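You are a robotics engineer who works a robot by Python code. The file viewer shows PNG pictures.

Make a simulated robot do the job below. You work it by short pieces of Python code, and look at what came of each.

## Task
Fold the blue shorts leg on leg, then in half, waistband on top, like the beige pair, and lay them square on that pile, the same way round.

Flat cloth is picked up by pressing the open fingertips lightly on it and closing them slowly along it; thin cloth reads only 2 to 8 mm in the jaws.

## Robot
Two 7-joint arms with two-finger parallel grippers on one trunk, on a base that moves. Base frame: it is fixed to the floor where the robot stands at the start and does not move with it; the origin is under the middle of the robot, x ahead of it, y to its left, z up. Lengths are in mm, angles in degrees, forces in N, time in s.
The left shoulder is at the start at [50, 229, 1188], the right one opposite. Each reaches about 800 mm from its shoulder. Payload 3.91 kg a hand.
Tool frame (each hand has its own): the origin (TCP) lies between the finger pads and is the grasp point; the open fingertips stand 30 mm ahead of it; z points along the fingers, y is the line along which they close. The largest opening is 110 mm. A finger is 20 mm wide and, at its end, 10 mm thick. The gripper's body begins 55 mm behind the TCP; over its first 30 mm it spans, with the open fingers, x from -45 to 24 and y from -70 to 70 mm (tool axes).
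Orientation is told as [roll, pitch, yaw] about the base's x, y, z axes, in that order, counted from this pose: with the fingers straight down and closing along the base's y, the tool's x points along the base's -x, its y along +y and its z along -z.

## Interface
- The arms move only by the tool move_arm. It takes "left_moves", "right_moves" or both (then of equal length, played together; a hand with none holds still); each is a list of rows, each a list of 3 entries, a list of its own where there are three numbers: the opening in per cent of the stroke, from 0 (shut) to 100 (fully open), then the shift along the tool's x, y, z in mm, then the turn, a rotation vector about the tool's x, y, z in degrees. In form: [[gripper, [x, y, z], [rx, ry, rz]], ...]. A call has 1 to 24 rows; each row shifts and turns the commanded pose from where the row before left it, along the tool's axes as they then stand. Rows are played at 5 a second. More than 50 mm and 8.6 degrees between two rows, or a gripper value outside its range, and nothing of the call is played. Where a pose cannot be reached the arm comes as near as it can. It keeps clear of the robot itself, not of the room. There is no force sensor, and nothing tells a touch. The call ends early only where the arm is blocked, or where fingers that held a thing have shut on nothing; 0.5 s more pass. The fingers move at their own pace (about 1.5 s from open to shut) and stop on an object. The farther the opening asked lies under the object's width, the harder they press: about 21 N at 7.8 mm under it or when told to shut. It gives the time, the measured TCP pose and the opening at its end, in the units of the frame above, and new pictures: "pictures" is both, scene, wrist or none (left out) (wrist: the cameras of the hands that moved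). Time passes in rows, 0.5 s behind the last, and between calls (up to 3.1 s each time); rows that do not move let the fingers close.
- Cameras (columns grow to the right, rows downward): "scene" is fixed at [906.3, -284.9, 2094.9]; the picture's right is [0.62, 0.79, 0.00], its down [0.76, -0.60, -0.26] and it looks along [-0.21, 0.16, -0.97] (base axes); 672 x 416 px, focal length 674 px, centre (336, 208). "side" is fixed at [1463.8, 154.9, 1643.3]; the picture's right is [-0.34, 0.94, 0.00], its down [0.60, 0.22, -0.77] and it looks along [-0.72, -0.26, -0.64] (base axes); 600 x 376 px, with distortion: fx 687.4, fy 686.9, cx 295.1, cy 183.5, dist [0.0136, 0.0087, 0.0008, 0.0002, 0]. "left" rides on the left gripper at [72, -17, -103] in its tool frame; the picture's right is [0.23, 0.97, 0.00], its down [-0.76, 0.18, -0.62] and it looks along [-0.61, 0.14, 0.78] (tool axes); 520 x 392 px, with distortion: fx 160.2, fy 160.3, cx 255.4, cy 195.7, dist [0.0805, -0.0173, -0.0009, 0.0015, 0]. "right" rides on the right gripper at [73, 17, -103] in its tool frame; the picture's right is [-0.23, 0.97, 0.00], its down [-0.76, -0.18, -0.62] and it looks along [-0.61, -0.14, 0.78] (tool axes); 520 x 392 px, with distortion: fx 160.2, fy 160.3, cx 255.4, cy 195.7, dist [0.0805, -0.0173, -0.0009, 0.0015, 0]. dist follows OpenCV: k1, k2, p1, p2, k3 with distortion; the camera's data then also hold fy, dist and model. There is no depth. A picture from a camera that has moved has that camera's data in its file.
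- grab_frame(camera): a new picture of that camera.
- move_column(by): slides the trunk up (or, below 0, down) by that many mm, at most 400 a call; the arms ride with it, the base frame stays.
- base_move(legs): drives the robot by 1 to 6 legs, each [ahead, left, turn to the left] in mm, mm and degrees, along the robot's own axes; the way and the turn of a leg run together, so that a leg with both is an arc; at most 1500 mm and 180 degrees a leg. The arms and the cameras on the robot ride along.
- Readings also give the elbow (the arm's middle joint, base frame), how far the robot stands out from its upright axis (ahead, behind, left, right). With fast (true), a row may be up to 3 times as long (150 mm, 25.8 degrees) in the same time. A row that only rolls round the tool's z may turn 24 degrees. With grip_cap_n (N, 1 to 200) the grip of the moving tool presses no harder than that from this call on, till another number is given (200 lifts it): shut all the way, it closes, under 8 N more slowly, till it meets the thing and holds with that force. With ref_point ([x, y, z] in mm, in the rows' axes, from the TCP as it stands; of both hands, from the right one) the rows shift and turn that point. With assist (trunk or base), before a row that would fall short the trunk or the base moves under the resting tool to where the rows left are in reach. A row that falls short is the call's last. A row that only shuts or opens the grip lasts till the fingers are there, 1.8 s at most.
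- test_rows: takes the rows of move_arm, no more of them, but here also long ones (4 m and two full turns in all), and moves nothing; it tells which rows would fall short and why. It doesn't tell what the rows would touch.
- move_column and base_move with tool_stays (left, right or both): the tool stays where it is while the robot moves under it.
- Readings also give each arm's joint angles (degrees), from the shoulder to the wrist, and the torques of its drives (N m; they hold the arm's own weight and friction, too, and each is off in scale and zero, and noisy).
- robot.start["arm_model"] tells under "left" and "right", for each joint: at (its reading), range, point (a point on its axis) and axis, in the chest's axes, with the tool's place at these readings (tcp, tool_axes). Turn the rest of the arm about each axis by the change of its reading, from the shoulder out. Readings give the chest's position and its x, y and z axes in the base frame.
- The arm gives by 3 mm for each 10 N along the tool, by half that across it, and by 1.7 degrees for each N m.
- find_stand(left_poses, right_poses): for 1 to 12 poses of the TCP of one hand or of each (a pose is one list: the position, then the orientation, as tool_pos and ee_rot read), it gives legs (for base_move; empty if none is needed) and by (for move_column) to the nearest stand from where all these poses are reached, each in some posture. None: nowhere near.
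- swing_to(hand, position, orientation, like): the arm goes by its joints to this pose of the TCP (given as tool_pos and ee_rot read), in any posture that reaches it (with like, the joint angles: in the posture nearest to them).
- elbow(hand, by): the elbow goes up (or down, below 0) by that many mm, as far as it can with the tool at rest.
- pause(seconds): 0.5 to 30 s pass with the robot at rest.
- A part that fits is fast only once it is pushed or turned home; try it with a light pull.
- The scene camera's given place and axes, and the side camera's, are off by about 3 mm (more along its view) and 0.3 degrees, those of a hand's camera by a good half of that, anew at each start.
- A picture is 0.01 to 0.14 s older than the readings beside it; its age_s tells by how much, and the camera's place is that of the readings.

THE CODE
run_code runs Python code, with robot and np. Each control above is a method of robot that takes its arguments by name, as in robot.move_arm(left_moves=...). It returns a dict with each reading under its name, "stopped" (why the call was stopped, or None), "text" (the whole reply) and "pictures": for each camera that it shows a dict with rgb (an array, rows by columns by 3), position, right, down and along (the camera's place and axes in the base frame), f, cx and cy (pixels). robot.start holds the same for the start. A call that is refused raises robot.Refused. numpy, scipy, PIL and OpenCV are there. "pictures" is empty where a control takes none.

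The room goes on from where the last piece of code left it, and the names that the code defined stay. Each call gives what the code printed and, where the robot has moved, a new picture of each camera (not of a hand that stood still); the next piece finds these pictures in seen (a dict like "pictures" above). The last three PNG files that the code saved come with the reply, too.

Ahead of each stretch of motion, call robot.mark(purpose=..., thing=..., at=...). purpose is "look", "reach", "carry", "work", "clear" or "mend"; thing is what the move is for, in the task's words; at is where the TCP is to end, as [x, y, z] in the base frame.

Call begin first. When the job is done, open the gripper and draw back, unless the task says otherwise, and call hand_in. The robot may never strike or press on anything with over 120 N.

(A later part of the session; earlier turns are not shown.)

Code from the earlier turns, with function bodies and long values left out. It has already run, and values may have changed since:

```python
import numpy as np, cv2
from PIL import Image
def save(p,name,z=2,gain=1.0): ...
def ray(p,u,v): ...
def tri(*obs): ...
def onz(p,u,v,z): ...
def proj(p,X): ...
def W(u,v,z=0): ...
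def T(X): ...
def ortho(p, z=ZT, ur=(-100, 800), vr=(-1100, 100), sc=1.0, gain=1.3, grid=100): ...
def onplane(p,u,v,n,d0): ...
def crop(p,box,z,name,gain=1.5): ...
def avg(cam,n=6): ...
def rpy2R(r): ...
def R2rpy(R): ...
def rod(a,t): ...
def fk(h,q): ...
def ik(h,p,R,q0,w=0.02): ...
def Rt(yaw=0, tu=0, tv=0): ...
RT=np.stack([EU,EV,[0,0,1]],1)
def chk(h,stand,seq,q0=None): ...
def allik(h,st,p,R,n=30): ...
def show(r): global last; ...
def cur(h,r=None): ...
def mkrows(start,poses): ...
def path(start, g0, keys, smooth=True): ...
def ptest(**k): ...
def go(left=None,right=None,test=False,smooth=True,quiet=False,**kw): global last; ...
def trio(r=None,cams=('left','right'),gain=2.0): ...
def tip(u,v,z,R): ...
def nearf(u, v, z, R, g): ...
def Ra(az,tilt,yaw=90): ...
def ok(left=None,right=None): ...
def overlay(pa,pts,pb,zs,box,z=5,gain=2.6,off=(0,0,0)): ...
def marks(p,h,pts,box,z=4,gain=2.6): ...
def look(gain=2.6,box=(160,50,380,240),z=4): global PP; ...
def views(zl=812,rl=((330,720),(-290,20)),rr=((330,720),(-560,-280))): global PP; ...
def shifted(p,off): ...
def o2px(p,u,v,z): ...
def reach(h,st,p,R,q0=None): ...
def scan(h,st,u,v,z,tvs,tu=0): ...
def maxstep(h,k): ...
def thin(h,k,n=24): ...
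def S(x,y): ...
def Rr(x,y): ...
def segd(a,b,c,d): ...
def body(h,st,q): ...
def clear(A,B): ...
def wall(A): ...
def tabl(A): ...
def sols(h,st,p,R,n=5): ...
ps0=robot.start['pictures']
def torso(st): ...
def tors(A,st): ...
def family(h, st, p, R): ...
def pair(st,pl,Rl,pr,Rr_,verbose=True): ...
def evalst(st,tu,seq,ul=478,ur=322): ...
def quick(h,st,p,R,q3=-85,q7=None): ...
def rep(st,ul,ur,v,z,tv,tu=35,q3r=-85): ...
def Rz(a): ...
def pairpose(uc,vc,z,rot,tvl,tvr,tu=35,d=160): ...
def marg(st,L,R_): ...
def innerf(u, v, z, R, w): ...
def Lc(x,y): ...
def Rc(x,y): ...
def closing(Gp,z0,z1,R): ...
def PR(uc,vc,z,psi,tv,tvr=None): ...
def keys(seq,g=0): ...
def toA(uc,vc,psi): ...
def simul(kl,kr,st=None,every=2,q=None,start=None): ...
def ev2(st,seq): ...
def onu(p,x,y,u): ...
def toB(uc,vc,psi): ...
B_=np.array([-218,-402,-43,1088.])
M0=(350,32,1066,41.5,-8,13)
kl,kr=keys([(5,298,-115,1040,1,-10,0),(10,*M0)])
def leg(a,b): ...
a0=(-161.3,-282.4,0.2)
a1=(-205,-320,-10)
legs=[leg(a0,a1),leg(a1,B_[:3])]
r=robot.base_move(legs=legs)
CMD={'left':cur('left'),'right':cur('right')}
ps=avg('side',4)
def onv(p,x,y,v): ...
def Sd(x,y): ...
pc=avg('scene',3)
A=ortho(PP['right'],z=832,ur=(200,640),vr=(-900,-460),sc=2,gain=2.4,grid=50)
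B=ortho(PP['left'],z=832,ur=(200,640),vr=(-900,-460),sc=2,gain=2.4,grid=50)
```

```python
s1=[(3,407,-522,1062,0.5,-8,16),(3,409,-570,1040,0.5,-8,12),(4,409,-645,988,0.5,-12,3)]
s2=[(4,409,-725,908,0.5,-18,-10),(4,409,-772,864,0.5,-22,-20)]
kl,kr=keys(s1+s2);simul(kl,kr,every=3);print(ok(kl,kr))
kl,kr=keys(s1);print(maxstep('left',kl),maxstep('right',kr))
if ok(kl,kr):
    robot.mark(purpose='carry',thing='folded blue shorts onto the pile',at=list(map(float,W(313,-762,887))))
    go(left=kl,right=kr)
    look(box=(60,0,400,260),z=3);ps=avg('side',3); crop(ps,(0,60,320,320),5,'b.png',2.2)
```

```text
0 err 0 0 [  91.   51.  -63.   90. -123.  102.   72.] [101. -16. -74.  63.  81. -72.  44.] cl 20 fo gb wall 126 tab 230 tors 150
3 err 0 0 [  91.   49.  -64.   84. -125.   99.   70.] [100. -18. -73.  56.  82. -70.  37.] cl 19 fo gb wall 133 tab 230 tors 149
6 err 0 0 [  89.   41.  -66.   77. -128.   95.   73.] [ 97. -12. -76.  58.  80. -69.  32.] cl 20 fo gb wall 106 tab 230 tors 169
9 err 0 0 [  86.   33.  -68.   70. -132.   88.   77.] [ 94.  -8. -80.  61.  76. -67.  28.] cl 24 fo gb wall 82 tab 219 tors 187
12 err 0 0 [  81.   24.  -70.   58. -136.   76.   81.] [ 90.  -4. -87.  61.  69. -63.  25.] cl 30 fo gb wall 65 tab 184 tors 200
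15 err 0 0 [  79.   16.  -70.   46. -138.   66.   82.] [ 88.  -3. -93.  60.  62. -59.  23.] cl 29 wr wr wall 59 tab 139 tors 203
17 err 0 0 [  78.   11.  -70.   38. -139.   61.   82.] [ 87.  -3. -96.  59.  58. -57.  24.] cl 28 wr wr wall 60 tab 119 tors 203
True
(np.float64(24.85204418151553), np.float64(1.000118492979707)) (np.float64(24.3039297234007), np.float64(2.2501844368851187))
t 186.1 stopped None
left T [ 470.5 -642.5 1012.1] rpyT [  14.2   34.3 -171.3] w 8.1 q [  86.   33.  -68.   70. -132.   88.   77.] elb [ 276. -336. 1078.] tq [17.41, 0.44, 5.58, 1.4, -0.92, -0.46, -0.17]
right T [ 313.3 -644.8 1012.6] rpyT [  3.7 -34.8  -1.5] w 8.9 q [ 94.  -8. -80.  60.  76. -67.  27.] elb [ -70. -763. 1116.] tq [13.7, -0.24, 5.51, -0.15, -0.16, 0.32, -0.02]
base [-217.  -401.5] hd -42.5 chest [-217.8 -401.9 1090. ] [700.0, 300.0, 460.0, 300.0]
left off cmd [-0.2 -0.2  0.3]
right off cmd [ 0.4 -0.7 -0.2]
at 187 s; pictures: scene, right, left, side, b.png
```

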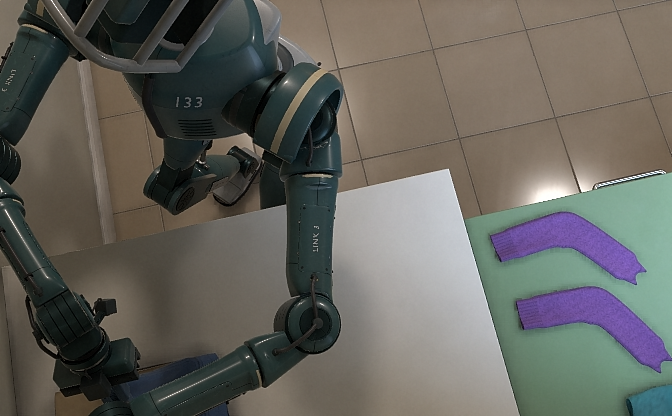

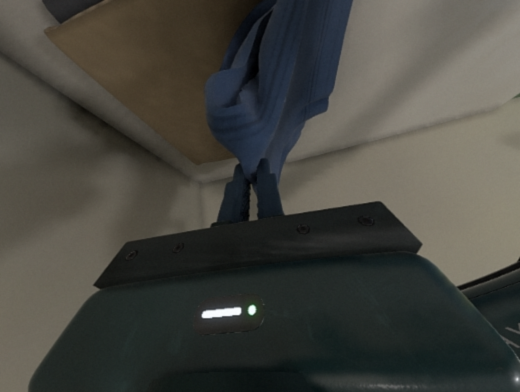

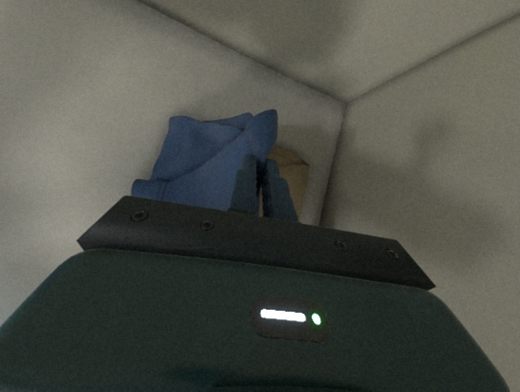

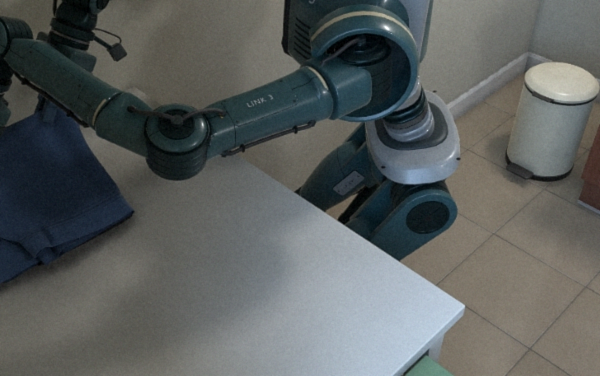

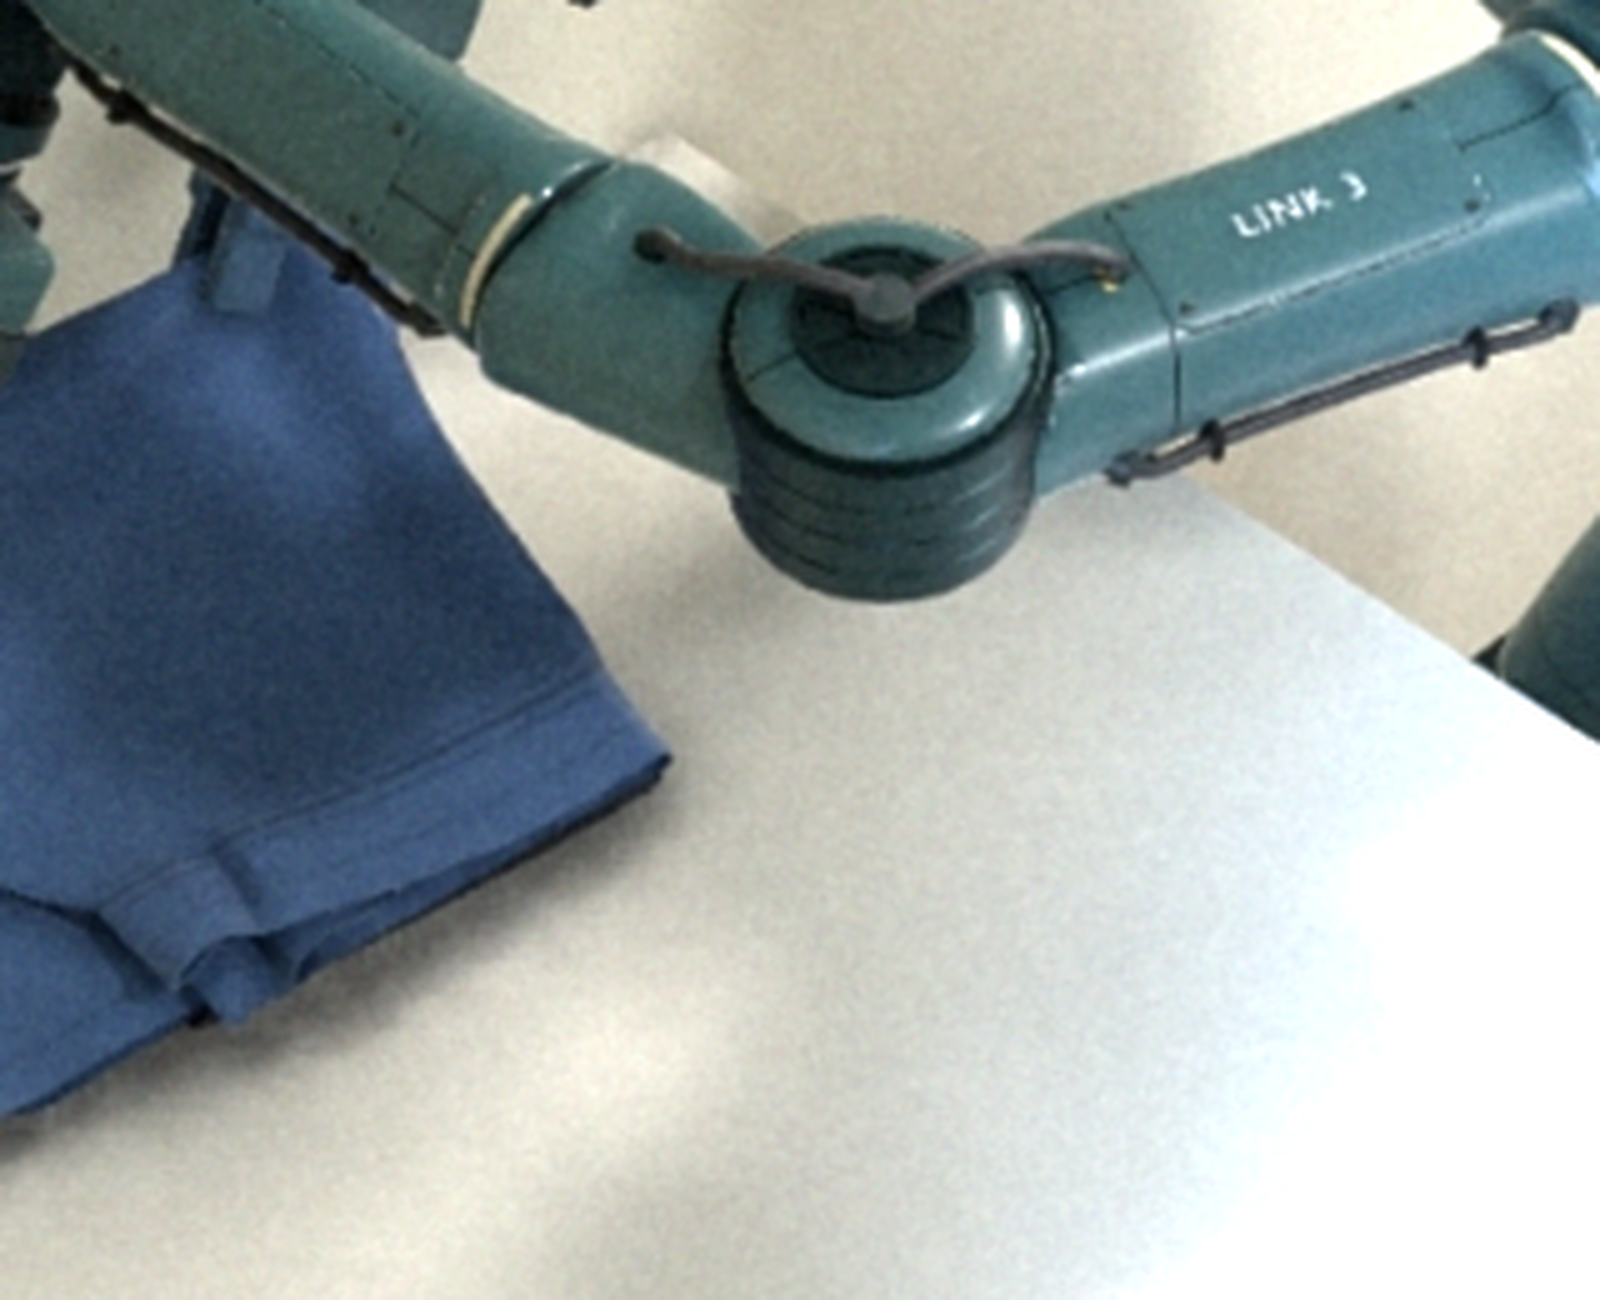

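```python
pc=avg('scene',3)
A=ortho(pc,z=832,ur=(200,620),vr=(-860,-460),sc=2,gain=2.4,grid=50);B=ortho(ps0['scene'],z=828,ur=(200,620),vr=(-860,-460),sc=2,gain=1.6,grid=50)
Image.fromarray(np.hstack([A,B])).save('c.png')
A=ortho(PP['right'],z=838,ur=(200,640),vr=(-900,-460),sc=2,gain=2.6,grid=50);B=ortho(PP['left'],z=838,ur=(200,640),vr=(-900,-460),sc=2,gain=2.6,grid=50)
Image.fromarray(np.hstack([B,A])).save('a.png')
A=ortho(ps,z=835,ur=(200,620),vr=(-860,-460),sc=2,gain=2.8,grid=50);B=ortho(ps0['side'],z=828,ur=(200,620),vr=(-860,-460),sc=2,gain=1.8,grid=50)
Image.fromarray(np.hstack([A,B])).save('b.png')
```

```text
at 187 s; pictures: c.png, a.png, b.png
```

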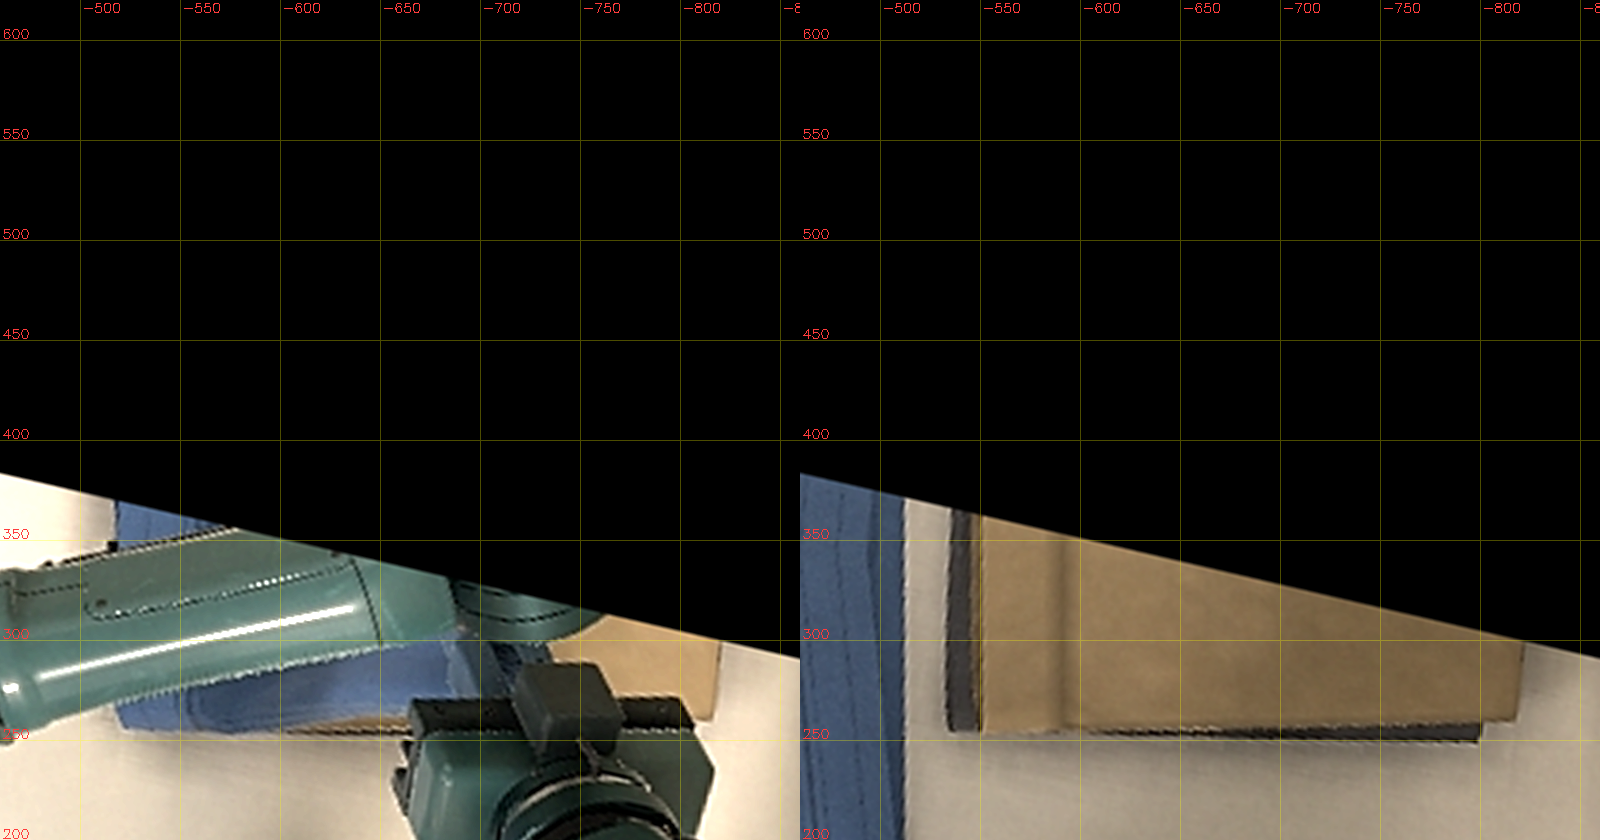

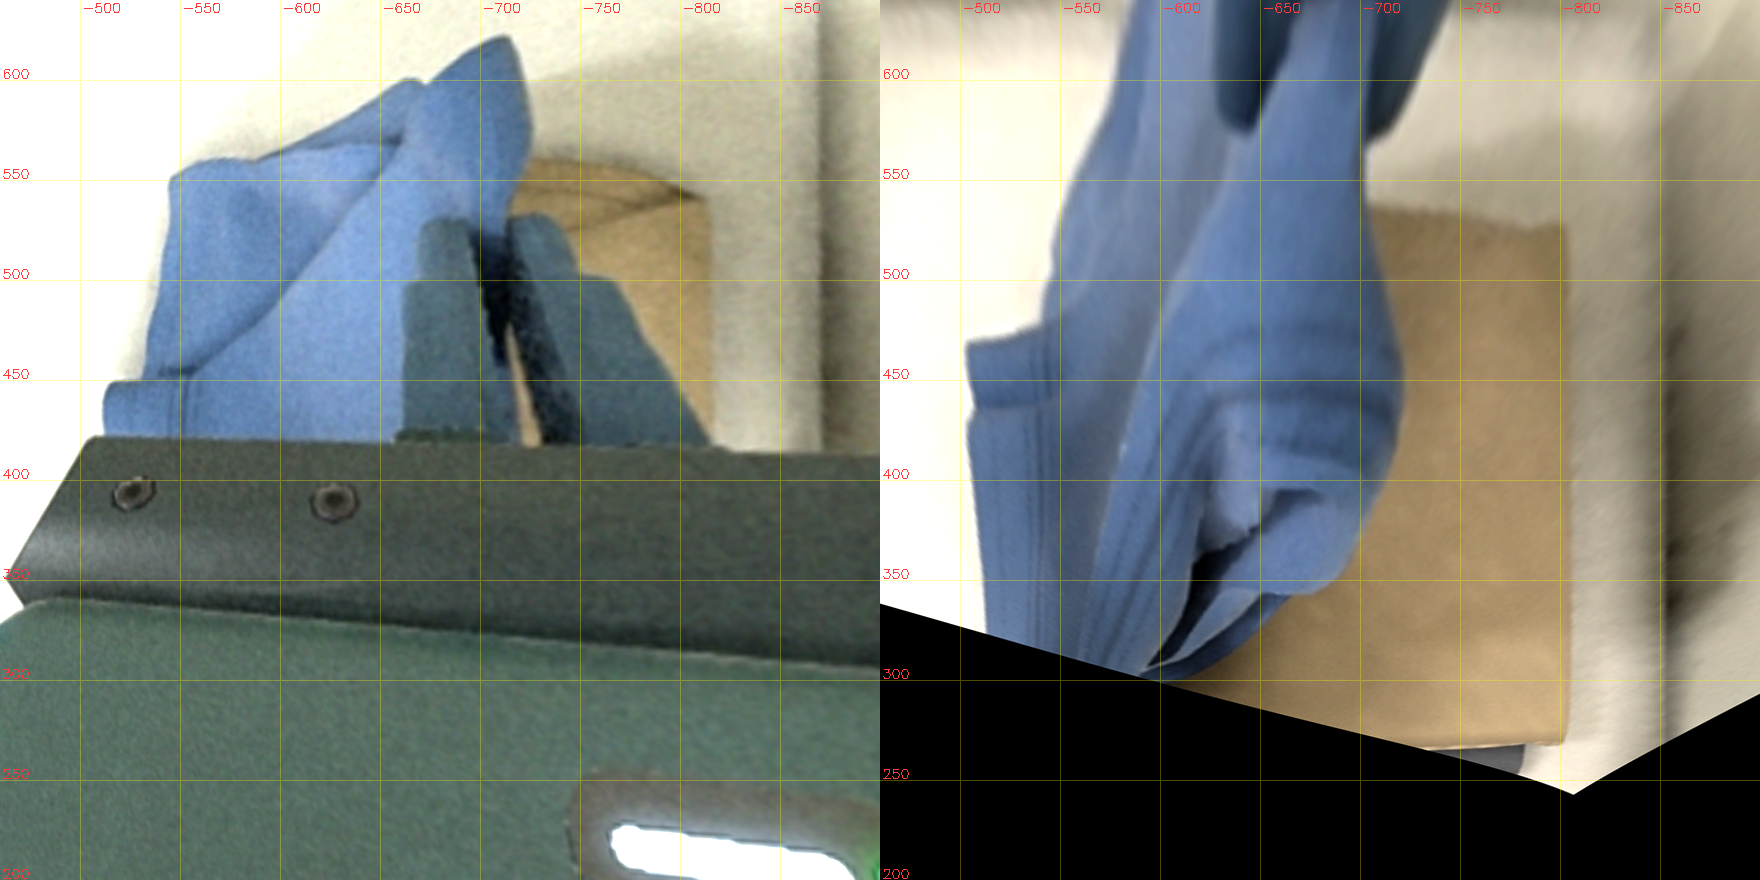

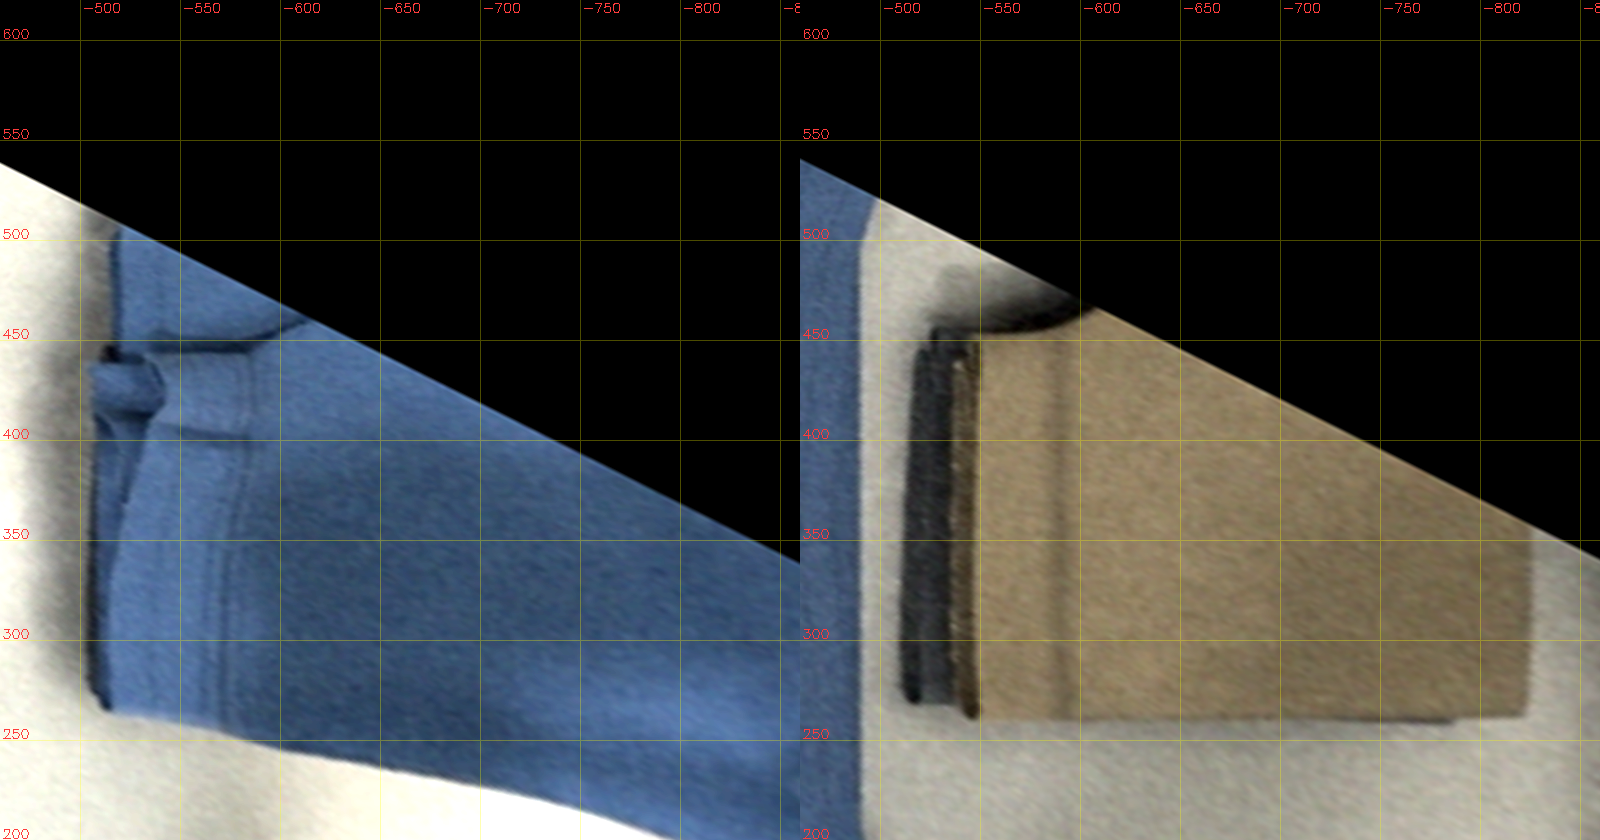

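```python
s2=[(3,409,-686,986,0.5,-13,-1),(5,409,-748,903,0.5,-19,-13)]
kl,kr=keys(s2);simul(kl,kr,every=3)
if ok(kl,kr):
    robot.mark(purpose='carry',thing='folded blue shorts onto the pile',at=list(map(float,W(313,-762,887))))
    go(left=kl,right=kr)
def chk3(z=838):
    global ps,pc,PP
    PP={c:avg(c,3) for c in('left','right')};ps=avg('side',3);pc=avg('scene',3)
    A=ortho(pc,z=z-3,ur=(200,420),vr=(-860,-460),sc=2,gain=2.4,grid=50);B=ortho(ps0['scene'],z=828,ur=(200,420),vr=(-860,-460),sc=2,gain=1.6,grid=50)
    C=ortho(ps,z=z,ur=(200,520),vr=(-860,-460),sc=2,gain=2.8,grid=50);D=ortho(ps0['side'],z=828,ur=(200,520),vr=(-860,-460),sc=2,gain=1.8,grid=50)
    Image.fromarray(np.vstack([np.hstack([A,B]),np.hstack([C,D])])).save('c.png')
    A=ortho(PP['right'],z=z+3,ur=(200,640),vr=(-900,-460),sc=2,gain=2.6,grid=50);B=ortho(PP['left'],z=z+3,ur=(200,640),vr=(-900,-460),sc=2,gain=2.6,grid=50)
    Image.fromarray(np.hstack([B,A])).save('a.png')
chk3()
```

```text
0 err 0 0 [  86.   31.  -68.   67. -133.   87.   77.] [ 94.  -7. -81.  60.  76. -67.  26.] cl 23 fo gb wall 78 tab 221 tors 189
3 err 0 0 [  87.   24.  -69.   57. -134.   83.   77.] [ 95.  -5. -82.  59.  74. -67.  22.] cl 24 fo gb wall 68 tab 222 tors 196
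6 err 0 0 [  83.   18.  -69.   50. -137.   73.   80.] [ 91.  -3. -88.  60.  68. -63.  22.] cl 29 wr wr wall 59 tab 186 tors 203
7 err 0 0 [  81.   16.  -70.   47. -138.   69.   81.] [ 89.  -2. -91.  60.  65. -60.  22.] cl 29 wr wr wall 58 tab 160 tors 204
t 189.1 stopped None
left T [ 470.2 -742.2  926.6] rpyT [  22.5   32.9 -166.7] w 7.8 q [  81.   16.  -70.   47. -138.   70.   80.] elb [ 242. -418. 1046.] tq [18.87, 0.23, 3.98, 2.48, -0.71, -0.38, -0.11]
right T [ 312.8 -740.6  927.5] rpyT [-15.8 -34.1   9.6] w 6.5 q [ 90.  -2. -91.  60.  66. -60.  22.] elb [ -86. -788. 1085.] tq [14.42, -0.74, 5.3, -0.08, -0.63, 0.12, -0.07]
base [-217.  -401.5] hd -42.5 chest [-217.8 -401.7 1086.3] [770.0, 300.0, 370.0, 300.0]
left off cmd [-0.5  0.3  0.6]
right off cmd [-0.  -0.3  0.3]
at 189 s; pictures: scene, right, left, side, c.png, a.png
```

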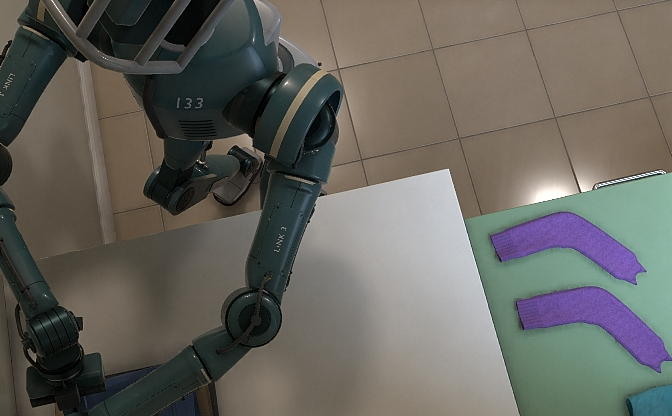

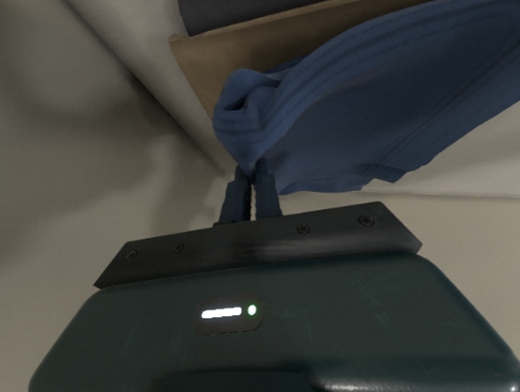

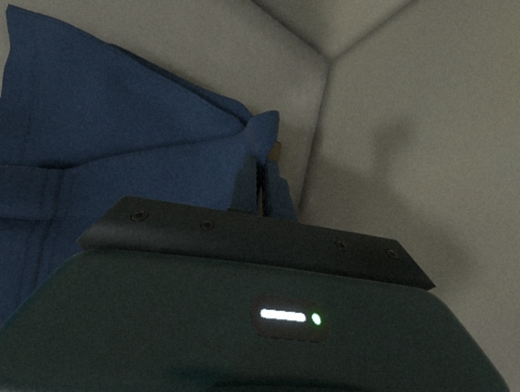

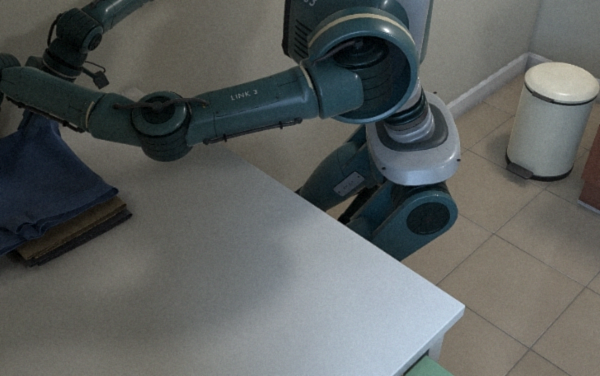

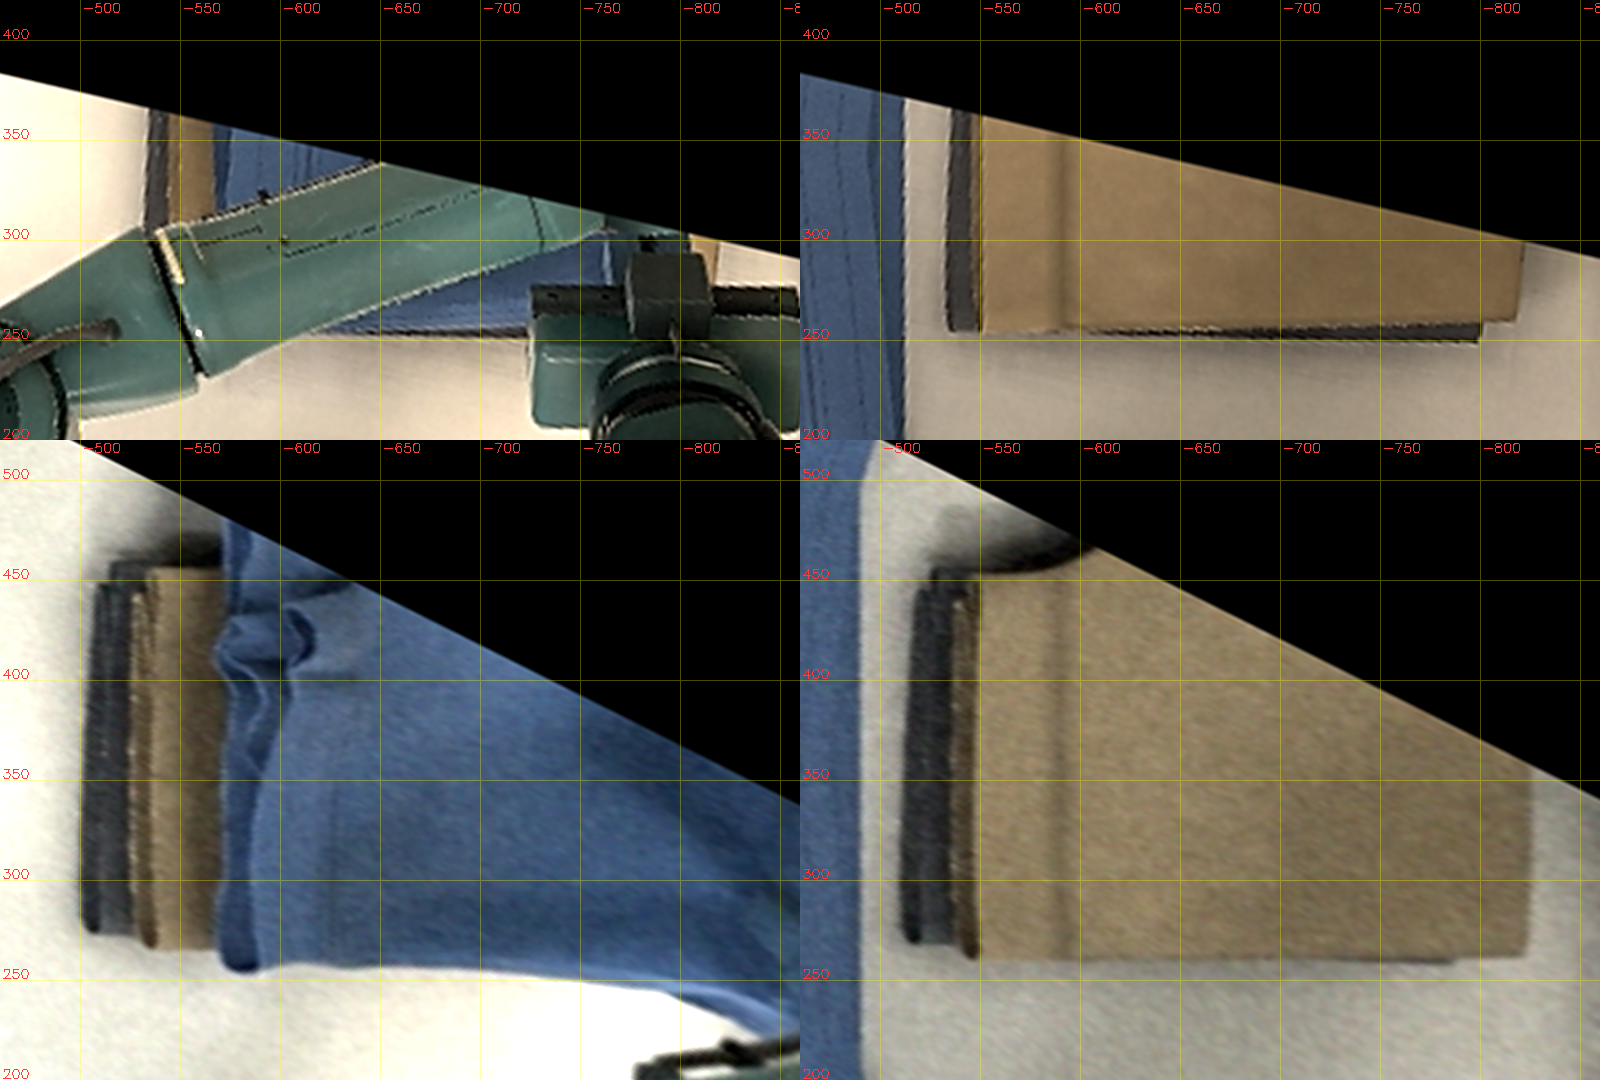

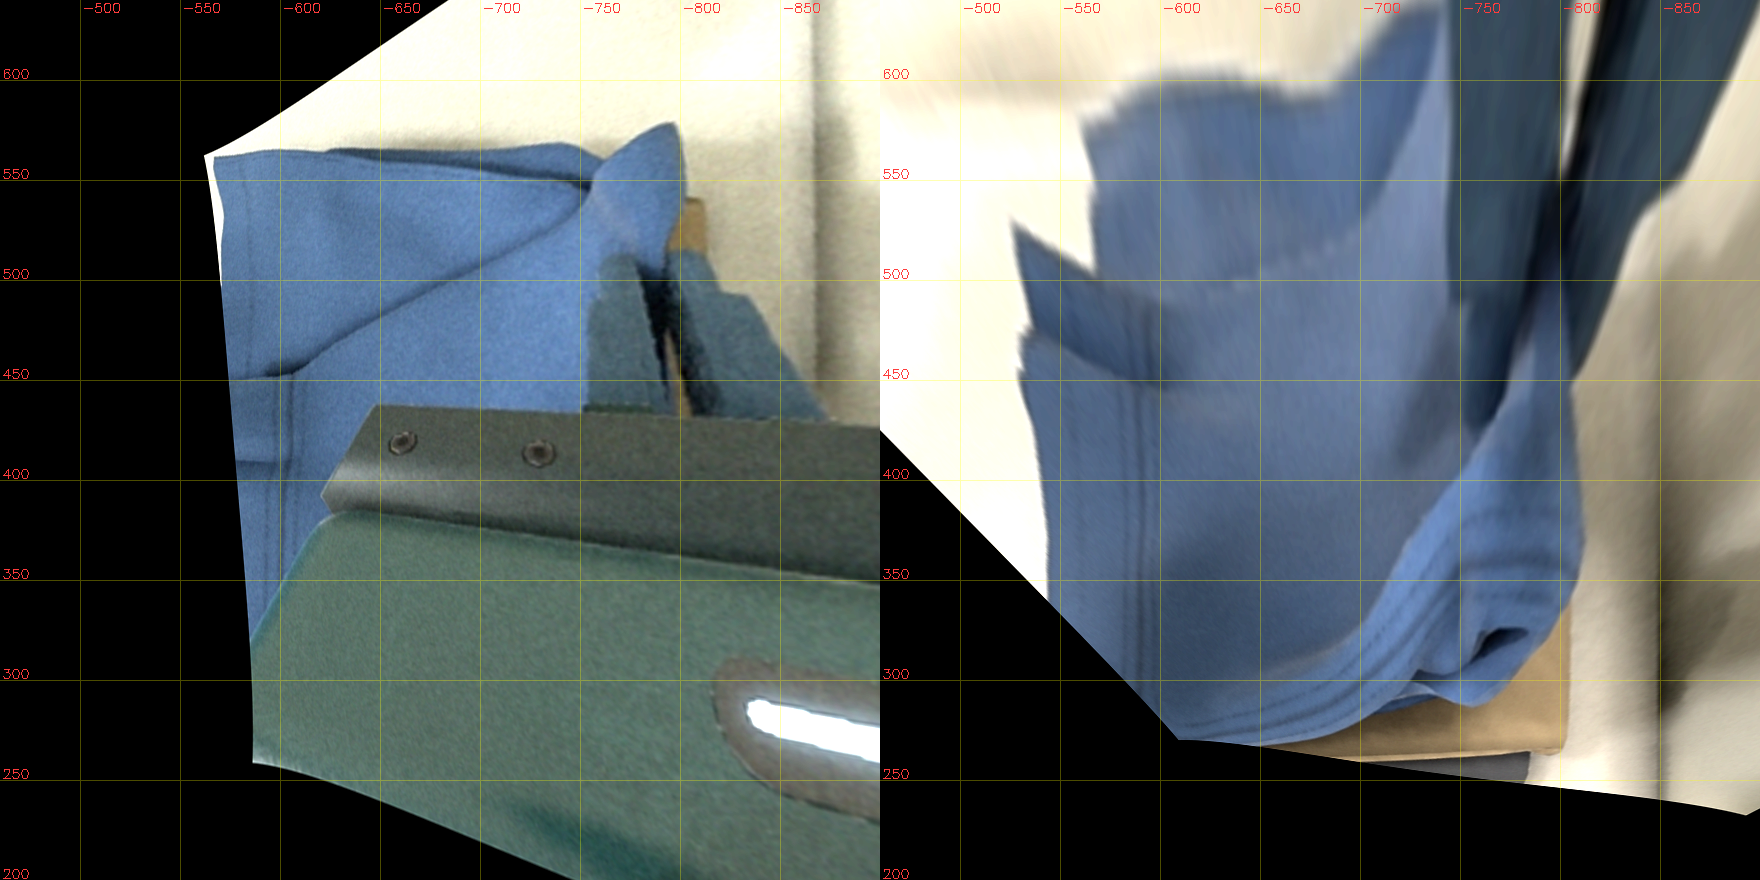

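```python
kl,kr=keys([(4,409,-778,863,0.5,-23,-20)])
a,b=keys([(3,409,-792,868,0.5,-24,-20),(4,400,-786,925,0.5,-24,-18)],g=32)
kl+=a;kr+=b;simul(kl,kr,every=2)
if ok(kl,kr):
    robot.mark(purpose='carry',thing='folded blue shorts onto the pile',at=list(map(float,W(*kr[0][2]))))
    go(left=kl[:1],right=kr[:1],quiet=True)
    robot.mark(purpose='clear',thing='folded blue shorts',at=list(map(float,W(*kr[-1][2]))))
    go(left=kl[1:],right=kr[1:])
    chk3()
```

```text
0 err 0 0 [  80.   15.  -70.   44. -138.   67.   81.] [ 89.  -2. -93.  60.  64. -59.  22.] cl 29 wr wr wall 57 tab 144 tors 205
2 err 0 0 [  78.   12.  -70.   39. -139.   61.   82.] [ 87.  -2. -96.  59.  60. -57.  23.] cl 28 wr wr wall 58 tab 121 tors 204
4 err 0 0 [  79.    9.  -70.   34. -139.   58.   81.] [ 87.  -2. -96.  58.  59. -56.  22.] cl 28 wr wr wall 56 tab 118 tors 205
6 err 0 0 [  80.    7.  -69.   30. -138.   57.   80.] [ 87.  -1. -96.  57.  60. -56.  20.] cl 28 wr wr wall 54 tab 122 tors 207
8 err 0 0 [  81.    8.  -69.   33. -138.   60.   80.] [ 89.  -0. -95.  59.  62. -58.  20.] cl 28 wr wr wall 50 tab 141 tors 210
10 err 0 0 [  83.   11.  -68.   40. -137.   66.   81.] [ 93.   1. -92.  62.  65. -61.  19.] cl 29 wr wr wall 44 tab 179 tors 214
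left off cmd [-0.9  0.4  1.5]
right off cmd [-0.2 -0.2  1.3]
t 192.8 stopped None
left T [ 461.1 -778.1  947.8] rpyT [  28.5   31.8 -163.7] w 35.4 q [  83.   11.  -69.   40. -137.   66.   82.] elb [ 228. -444. 1057.] tq [18.64, -0.27, 4.14, 2.71, -0.54, -0.48, -0.22]
right T [ 303.6 -776.3  948.9] rpyT [-21.7 -33.   12.9] w 35.6 q [ 92.   1. -92.  62.  65. -61.  19.] elb [ -97. -803. 1099.] tq [13.72, -0.86, 5.04, -0.77, -0.61, 0.45, -0.02]
base [-217.  -401.5] hd -42.5 chest [-217.9 -401.7 1086.6] [800.0, 300.0, 340.0, 300.0]
left off cmd [-0.5  0.4  0.6]
right off cmd [-0.2 -0.1  0.3]
at 193 s; pictures: scene, right, left, side, c.png, a.png
```

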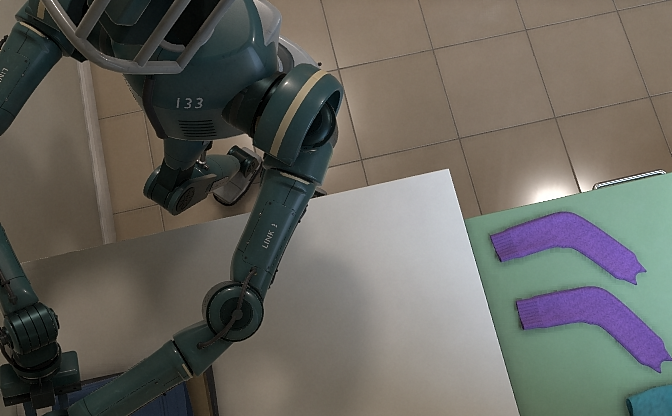

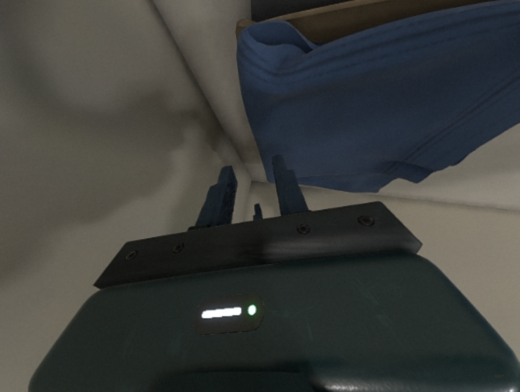

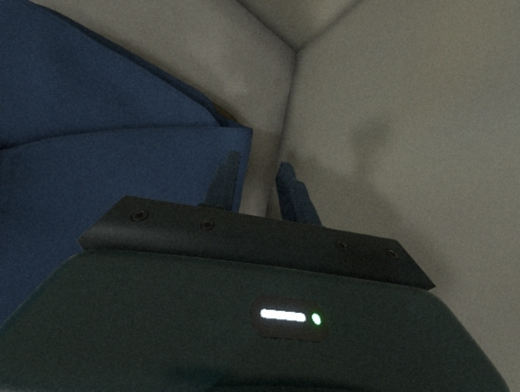

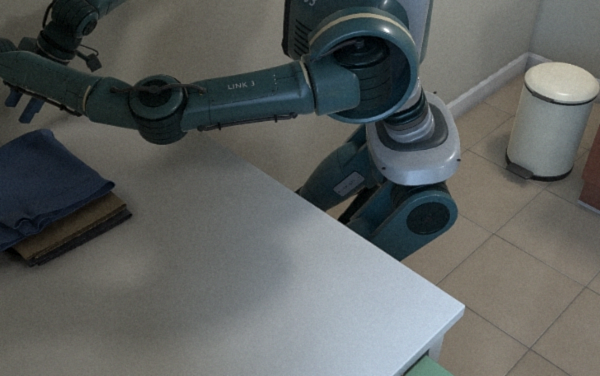

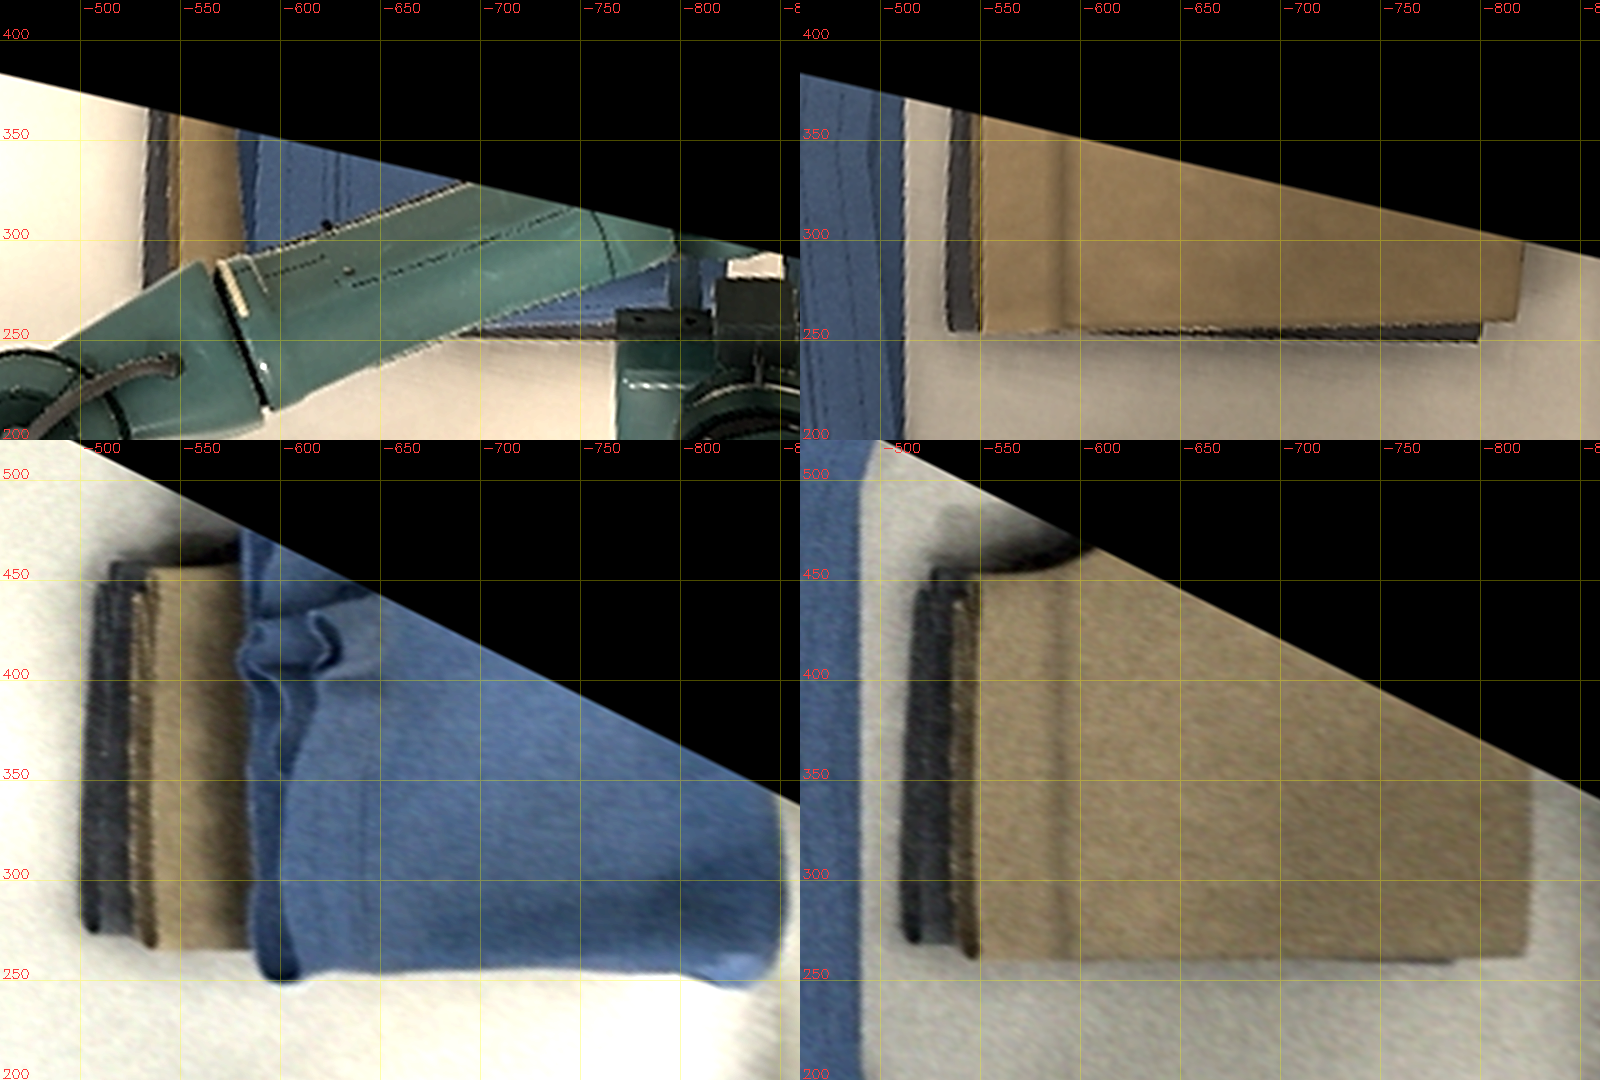

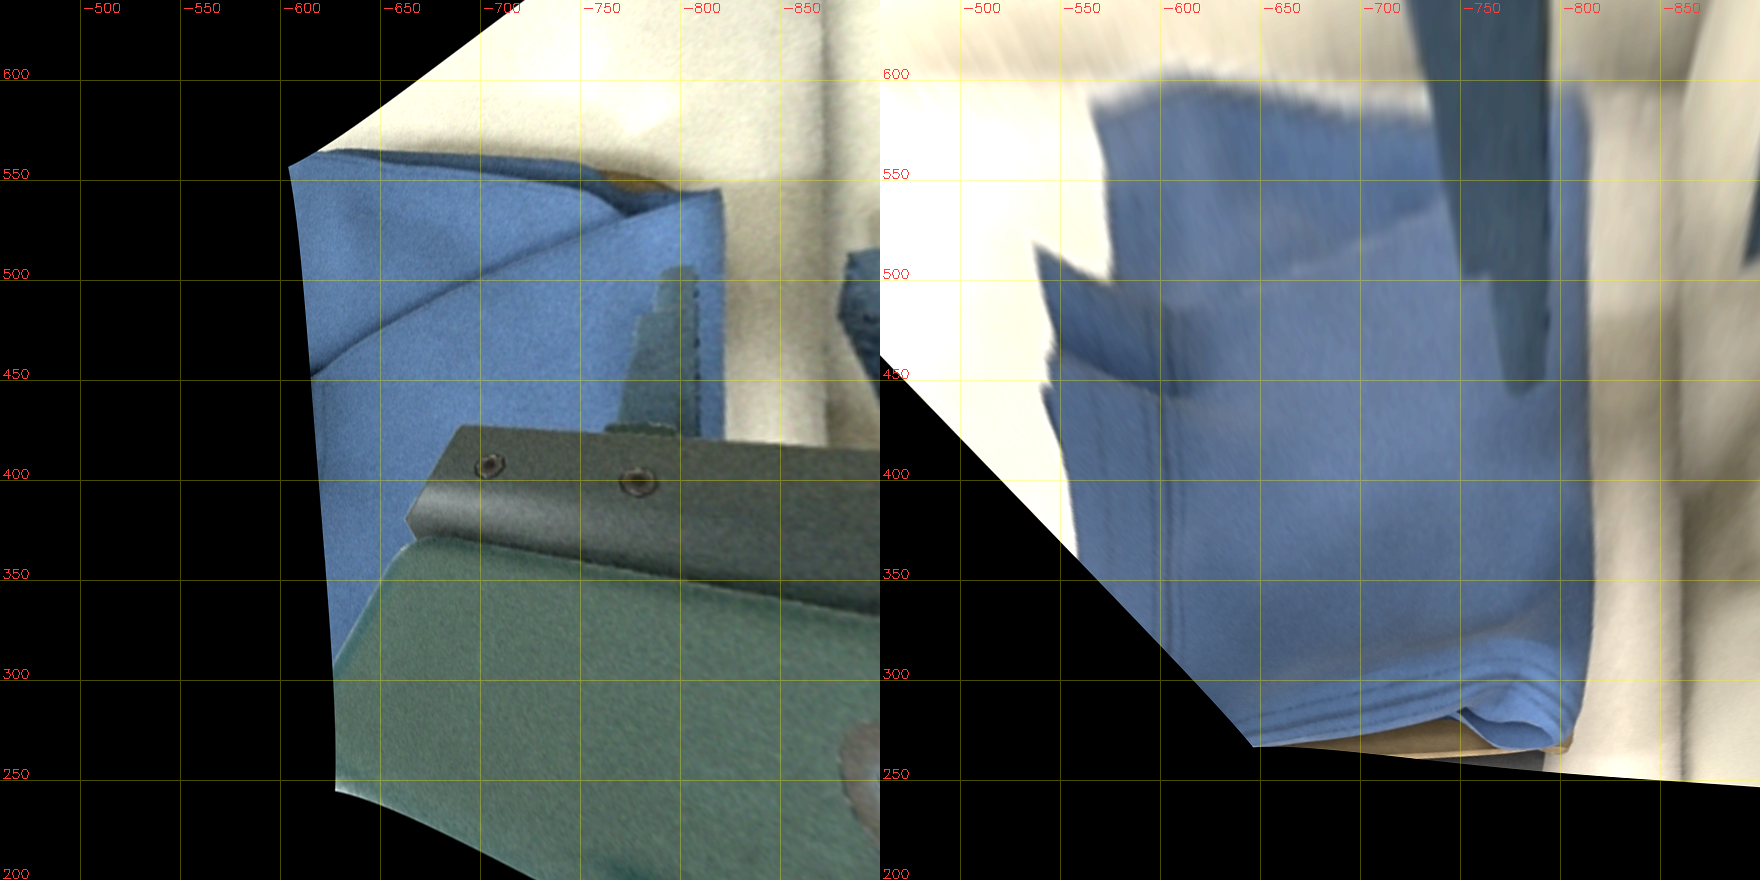

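```python
RL=Rt(180,25,-10);RR=Rt(0,35,10)
kl=[(4,24,tip(465,-690,950,Rt(180,31,-18)),Rt(180,31,-18)),(5,16,tip(425,-575,935,RL),RL)]
kr=[(4,45,tip(290,-700,985,Rt(0,35,-5)),Rt(0,35,-5)),(5,60,tip(215,-560,1030,RR),RR)]
print(maxstep('left',kl),maxstep('right',kr));simul(kl,kr,every=1);print(ok(kl,kr))
```

```text
(np.float64(26.86802746760543), np.float64(1.9989432208044329)) (np.float64(35.68091086281291), np.float64(3.2527394608237534))
0 err 0 0 [  83.   17.  -68.   49. -136.   71.   82.] [ 94.   2. -90.  64.  67. -64.  21.] cl 35 wr gb wall 42 tab 191 tors 216
1 err 0 0 [  83.   21.  -68.   57. -134.   75.   82.] [ 95.   2. -88.  67.  70. -66.  23.] cl 37 wr gb wall 40 tab 198 tors 216
2 err 0 0 [  83.   26.  -67.   63. -133.   79.   82.] [ 96.   3. -86.  71.  72. -68.  26.] cl 39 wr gb wall 38 tab 198 tors 215
3 err 0 0 [  82.   30.  -67.   69. -131.   82.   81.] [ 97.   3. -84.  74.  73. -69.  30.] cl 42 wr gb wall 36 tab 197 tors 213
4 err 0 0 [  81.   34.  -66.   74. -129.   85.   81.] [ 97.   4. -83.  78.  75. -70.  34.] cl 46 wr gb wall 35 tab 196 tors 207
5 err 0 0 [  81.   37.  -66.   78. -127.   87.   81.] [ 98.   4. -81.  82.  76. -72.  39.] cl 52 wr gb wall 34 tab 195 tors 199
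6 err 0 0 [  80.   41.  -65.   83. -125.   90.   81.] [ 98.   4. -80.  86.  77. -73.  44.] cl 60 wr gb wall 34 tab 194 tors 187
7 err 0 0 [  79.   44.  -65.   88. -123.   92.   82.] [ 99.   4. -78.  91.  78. -73.  49.] cl 70 wr gb wall 36 tab 192 tors 170
8 err 0 0 [  78.   48.  -65.   92. -122.   93.   82.] [ 99.   3. -77.  95.  78. -74.  56.] cl 81 wr gb wall 38 tab 190 tors 146
True
at 193 s; pictures: scene, side
```

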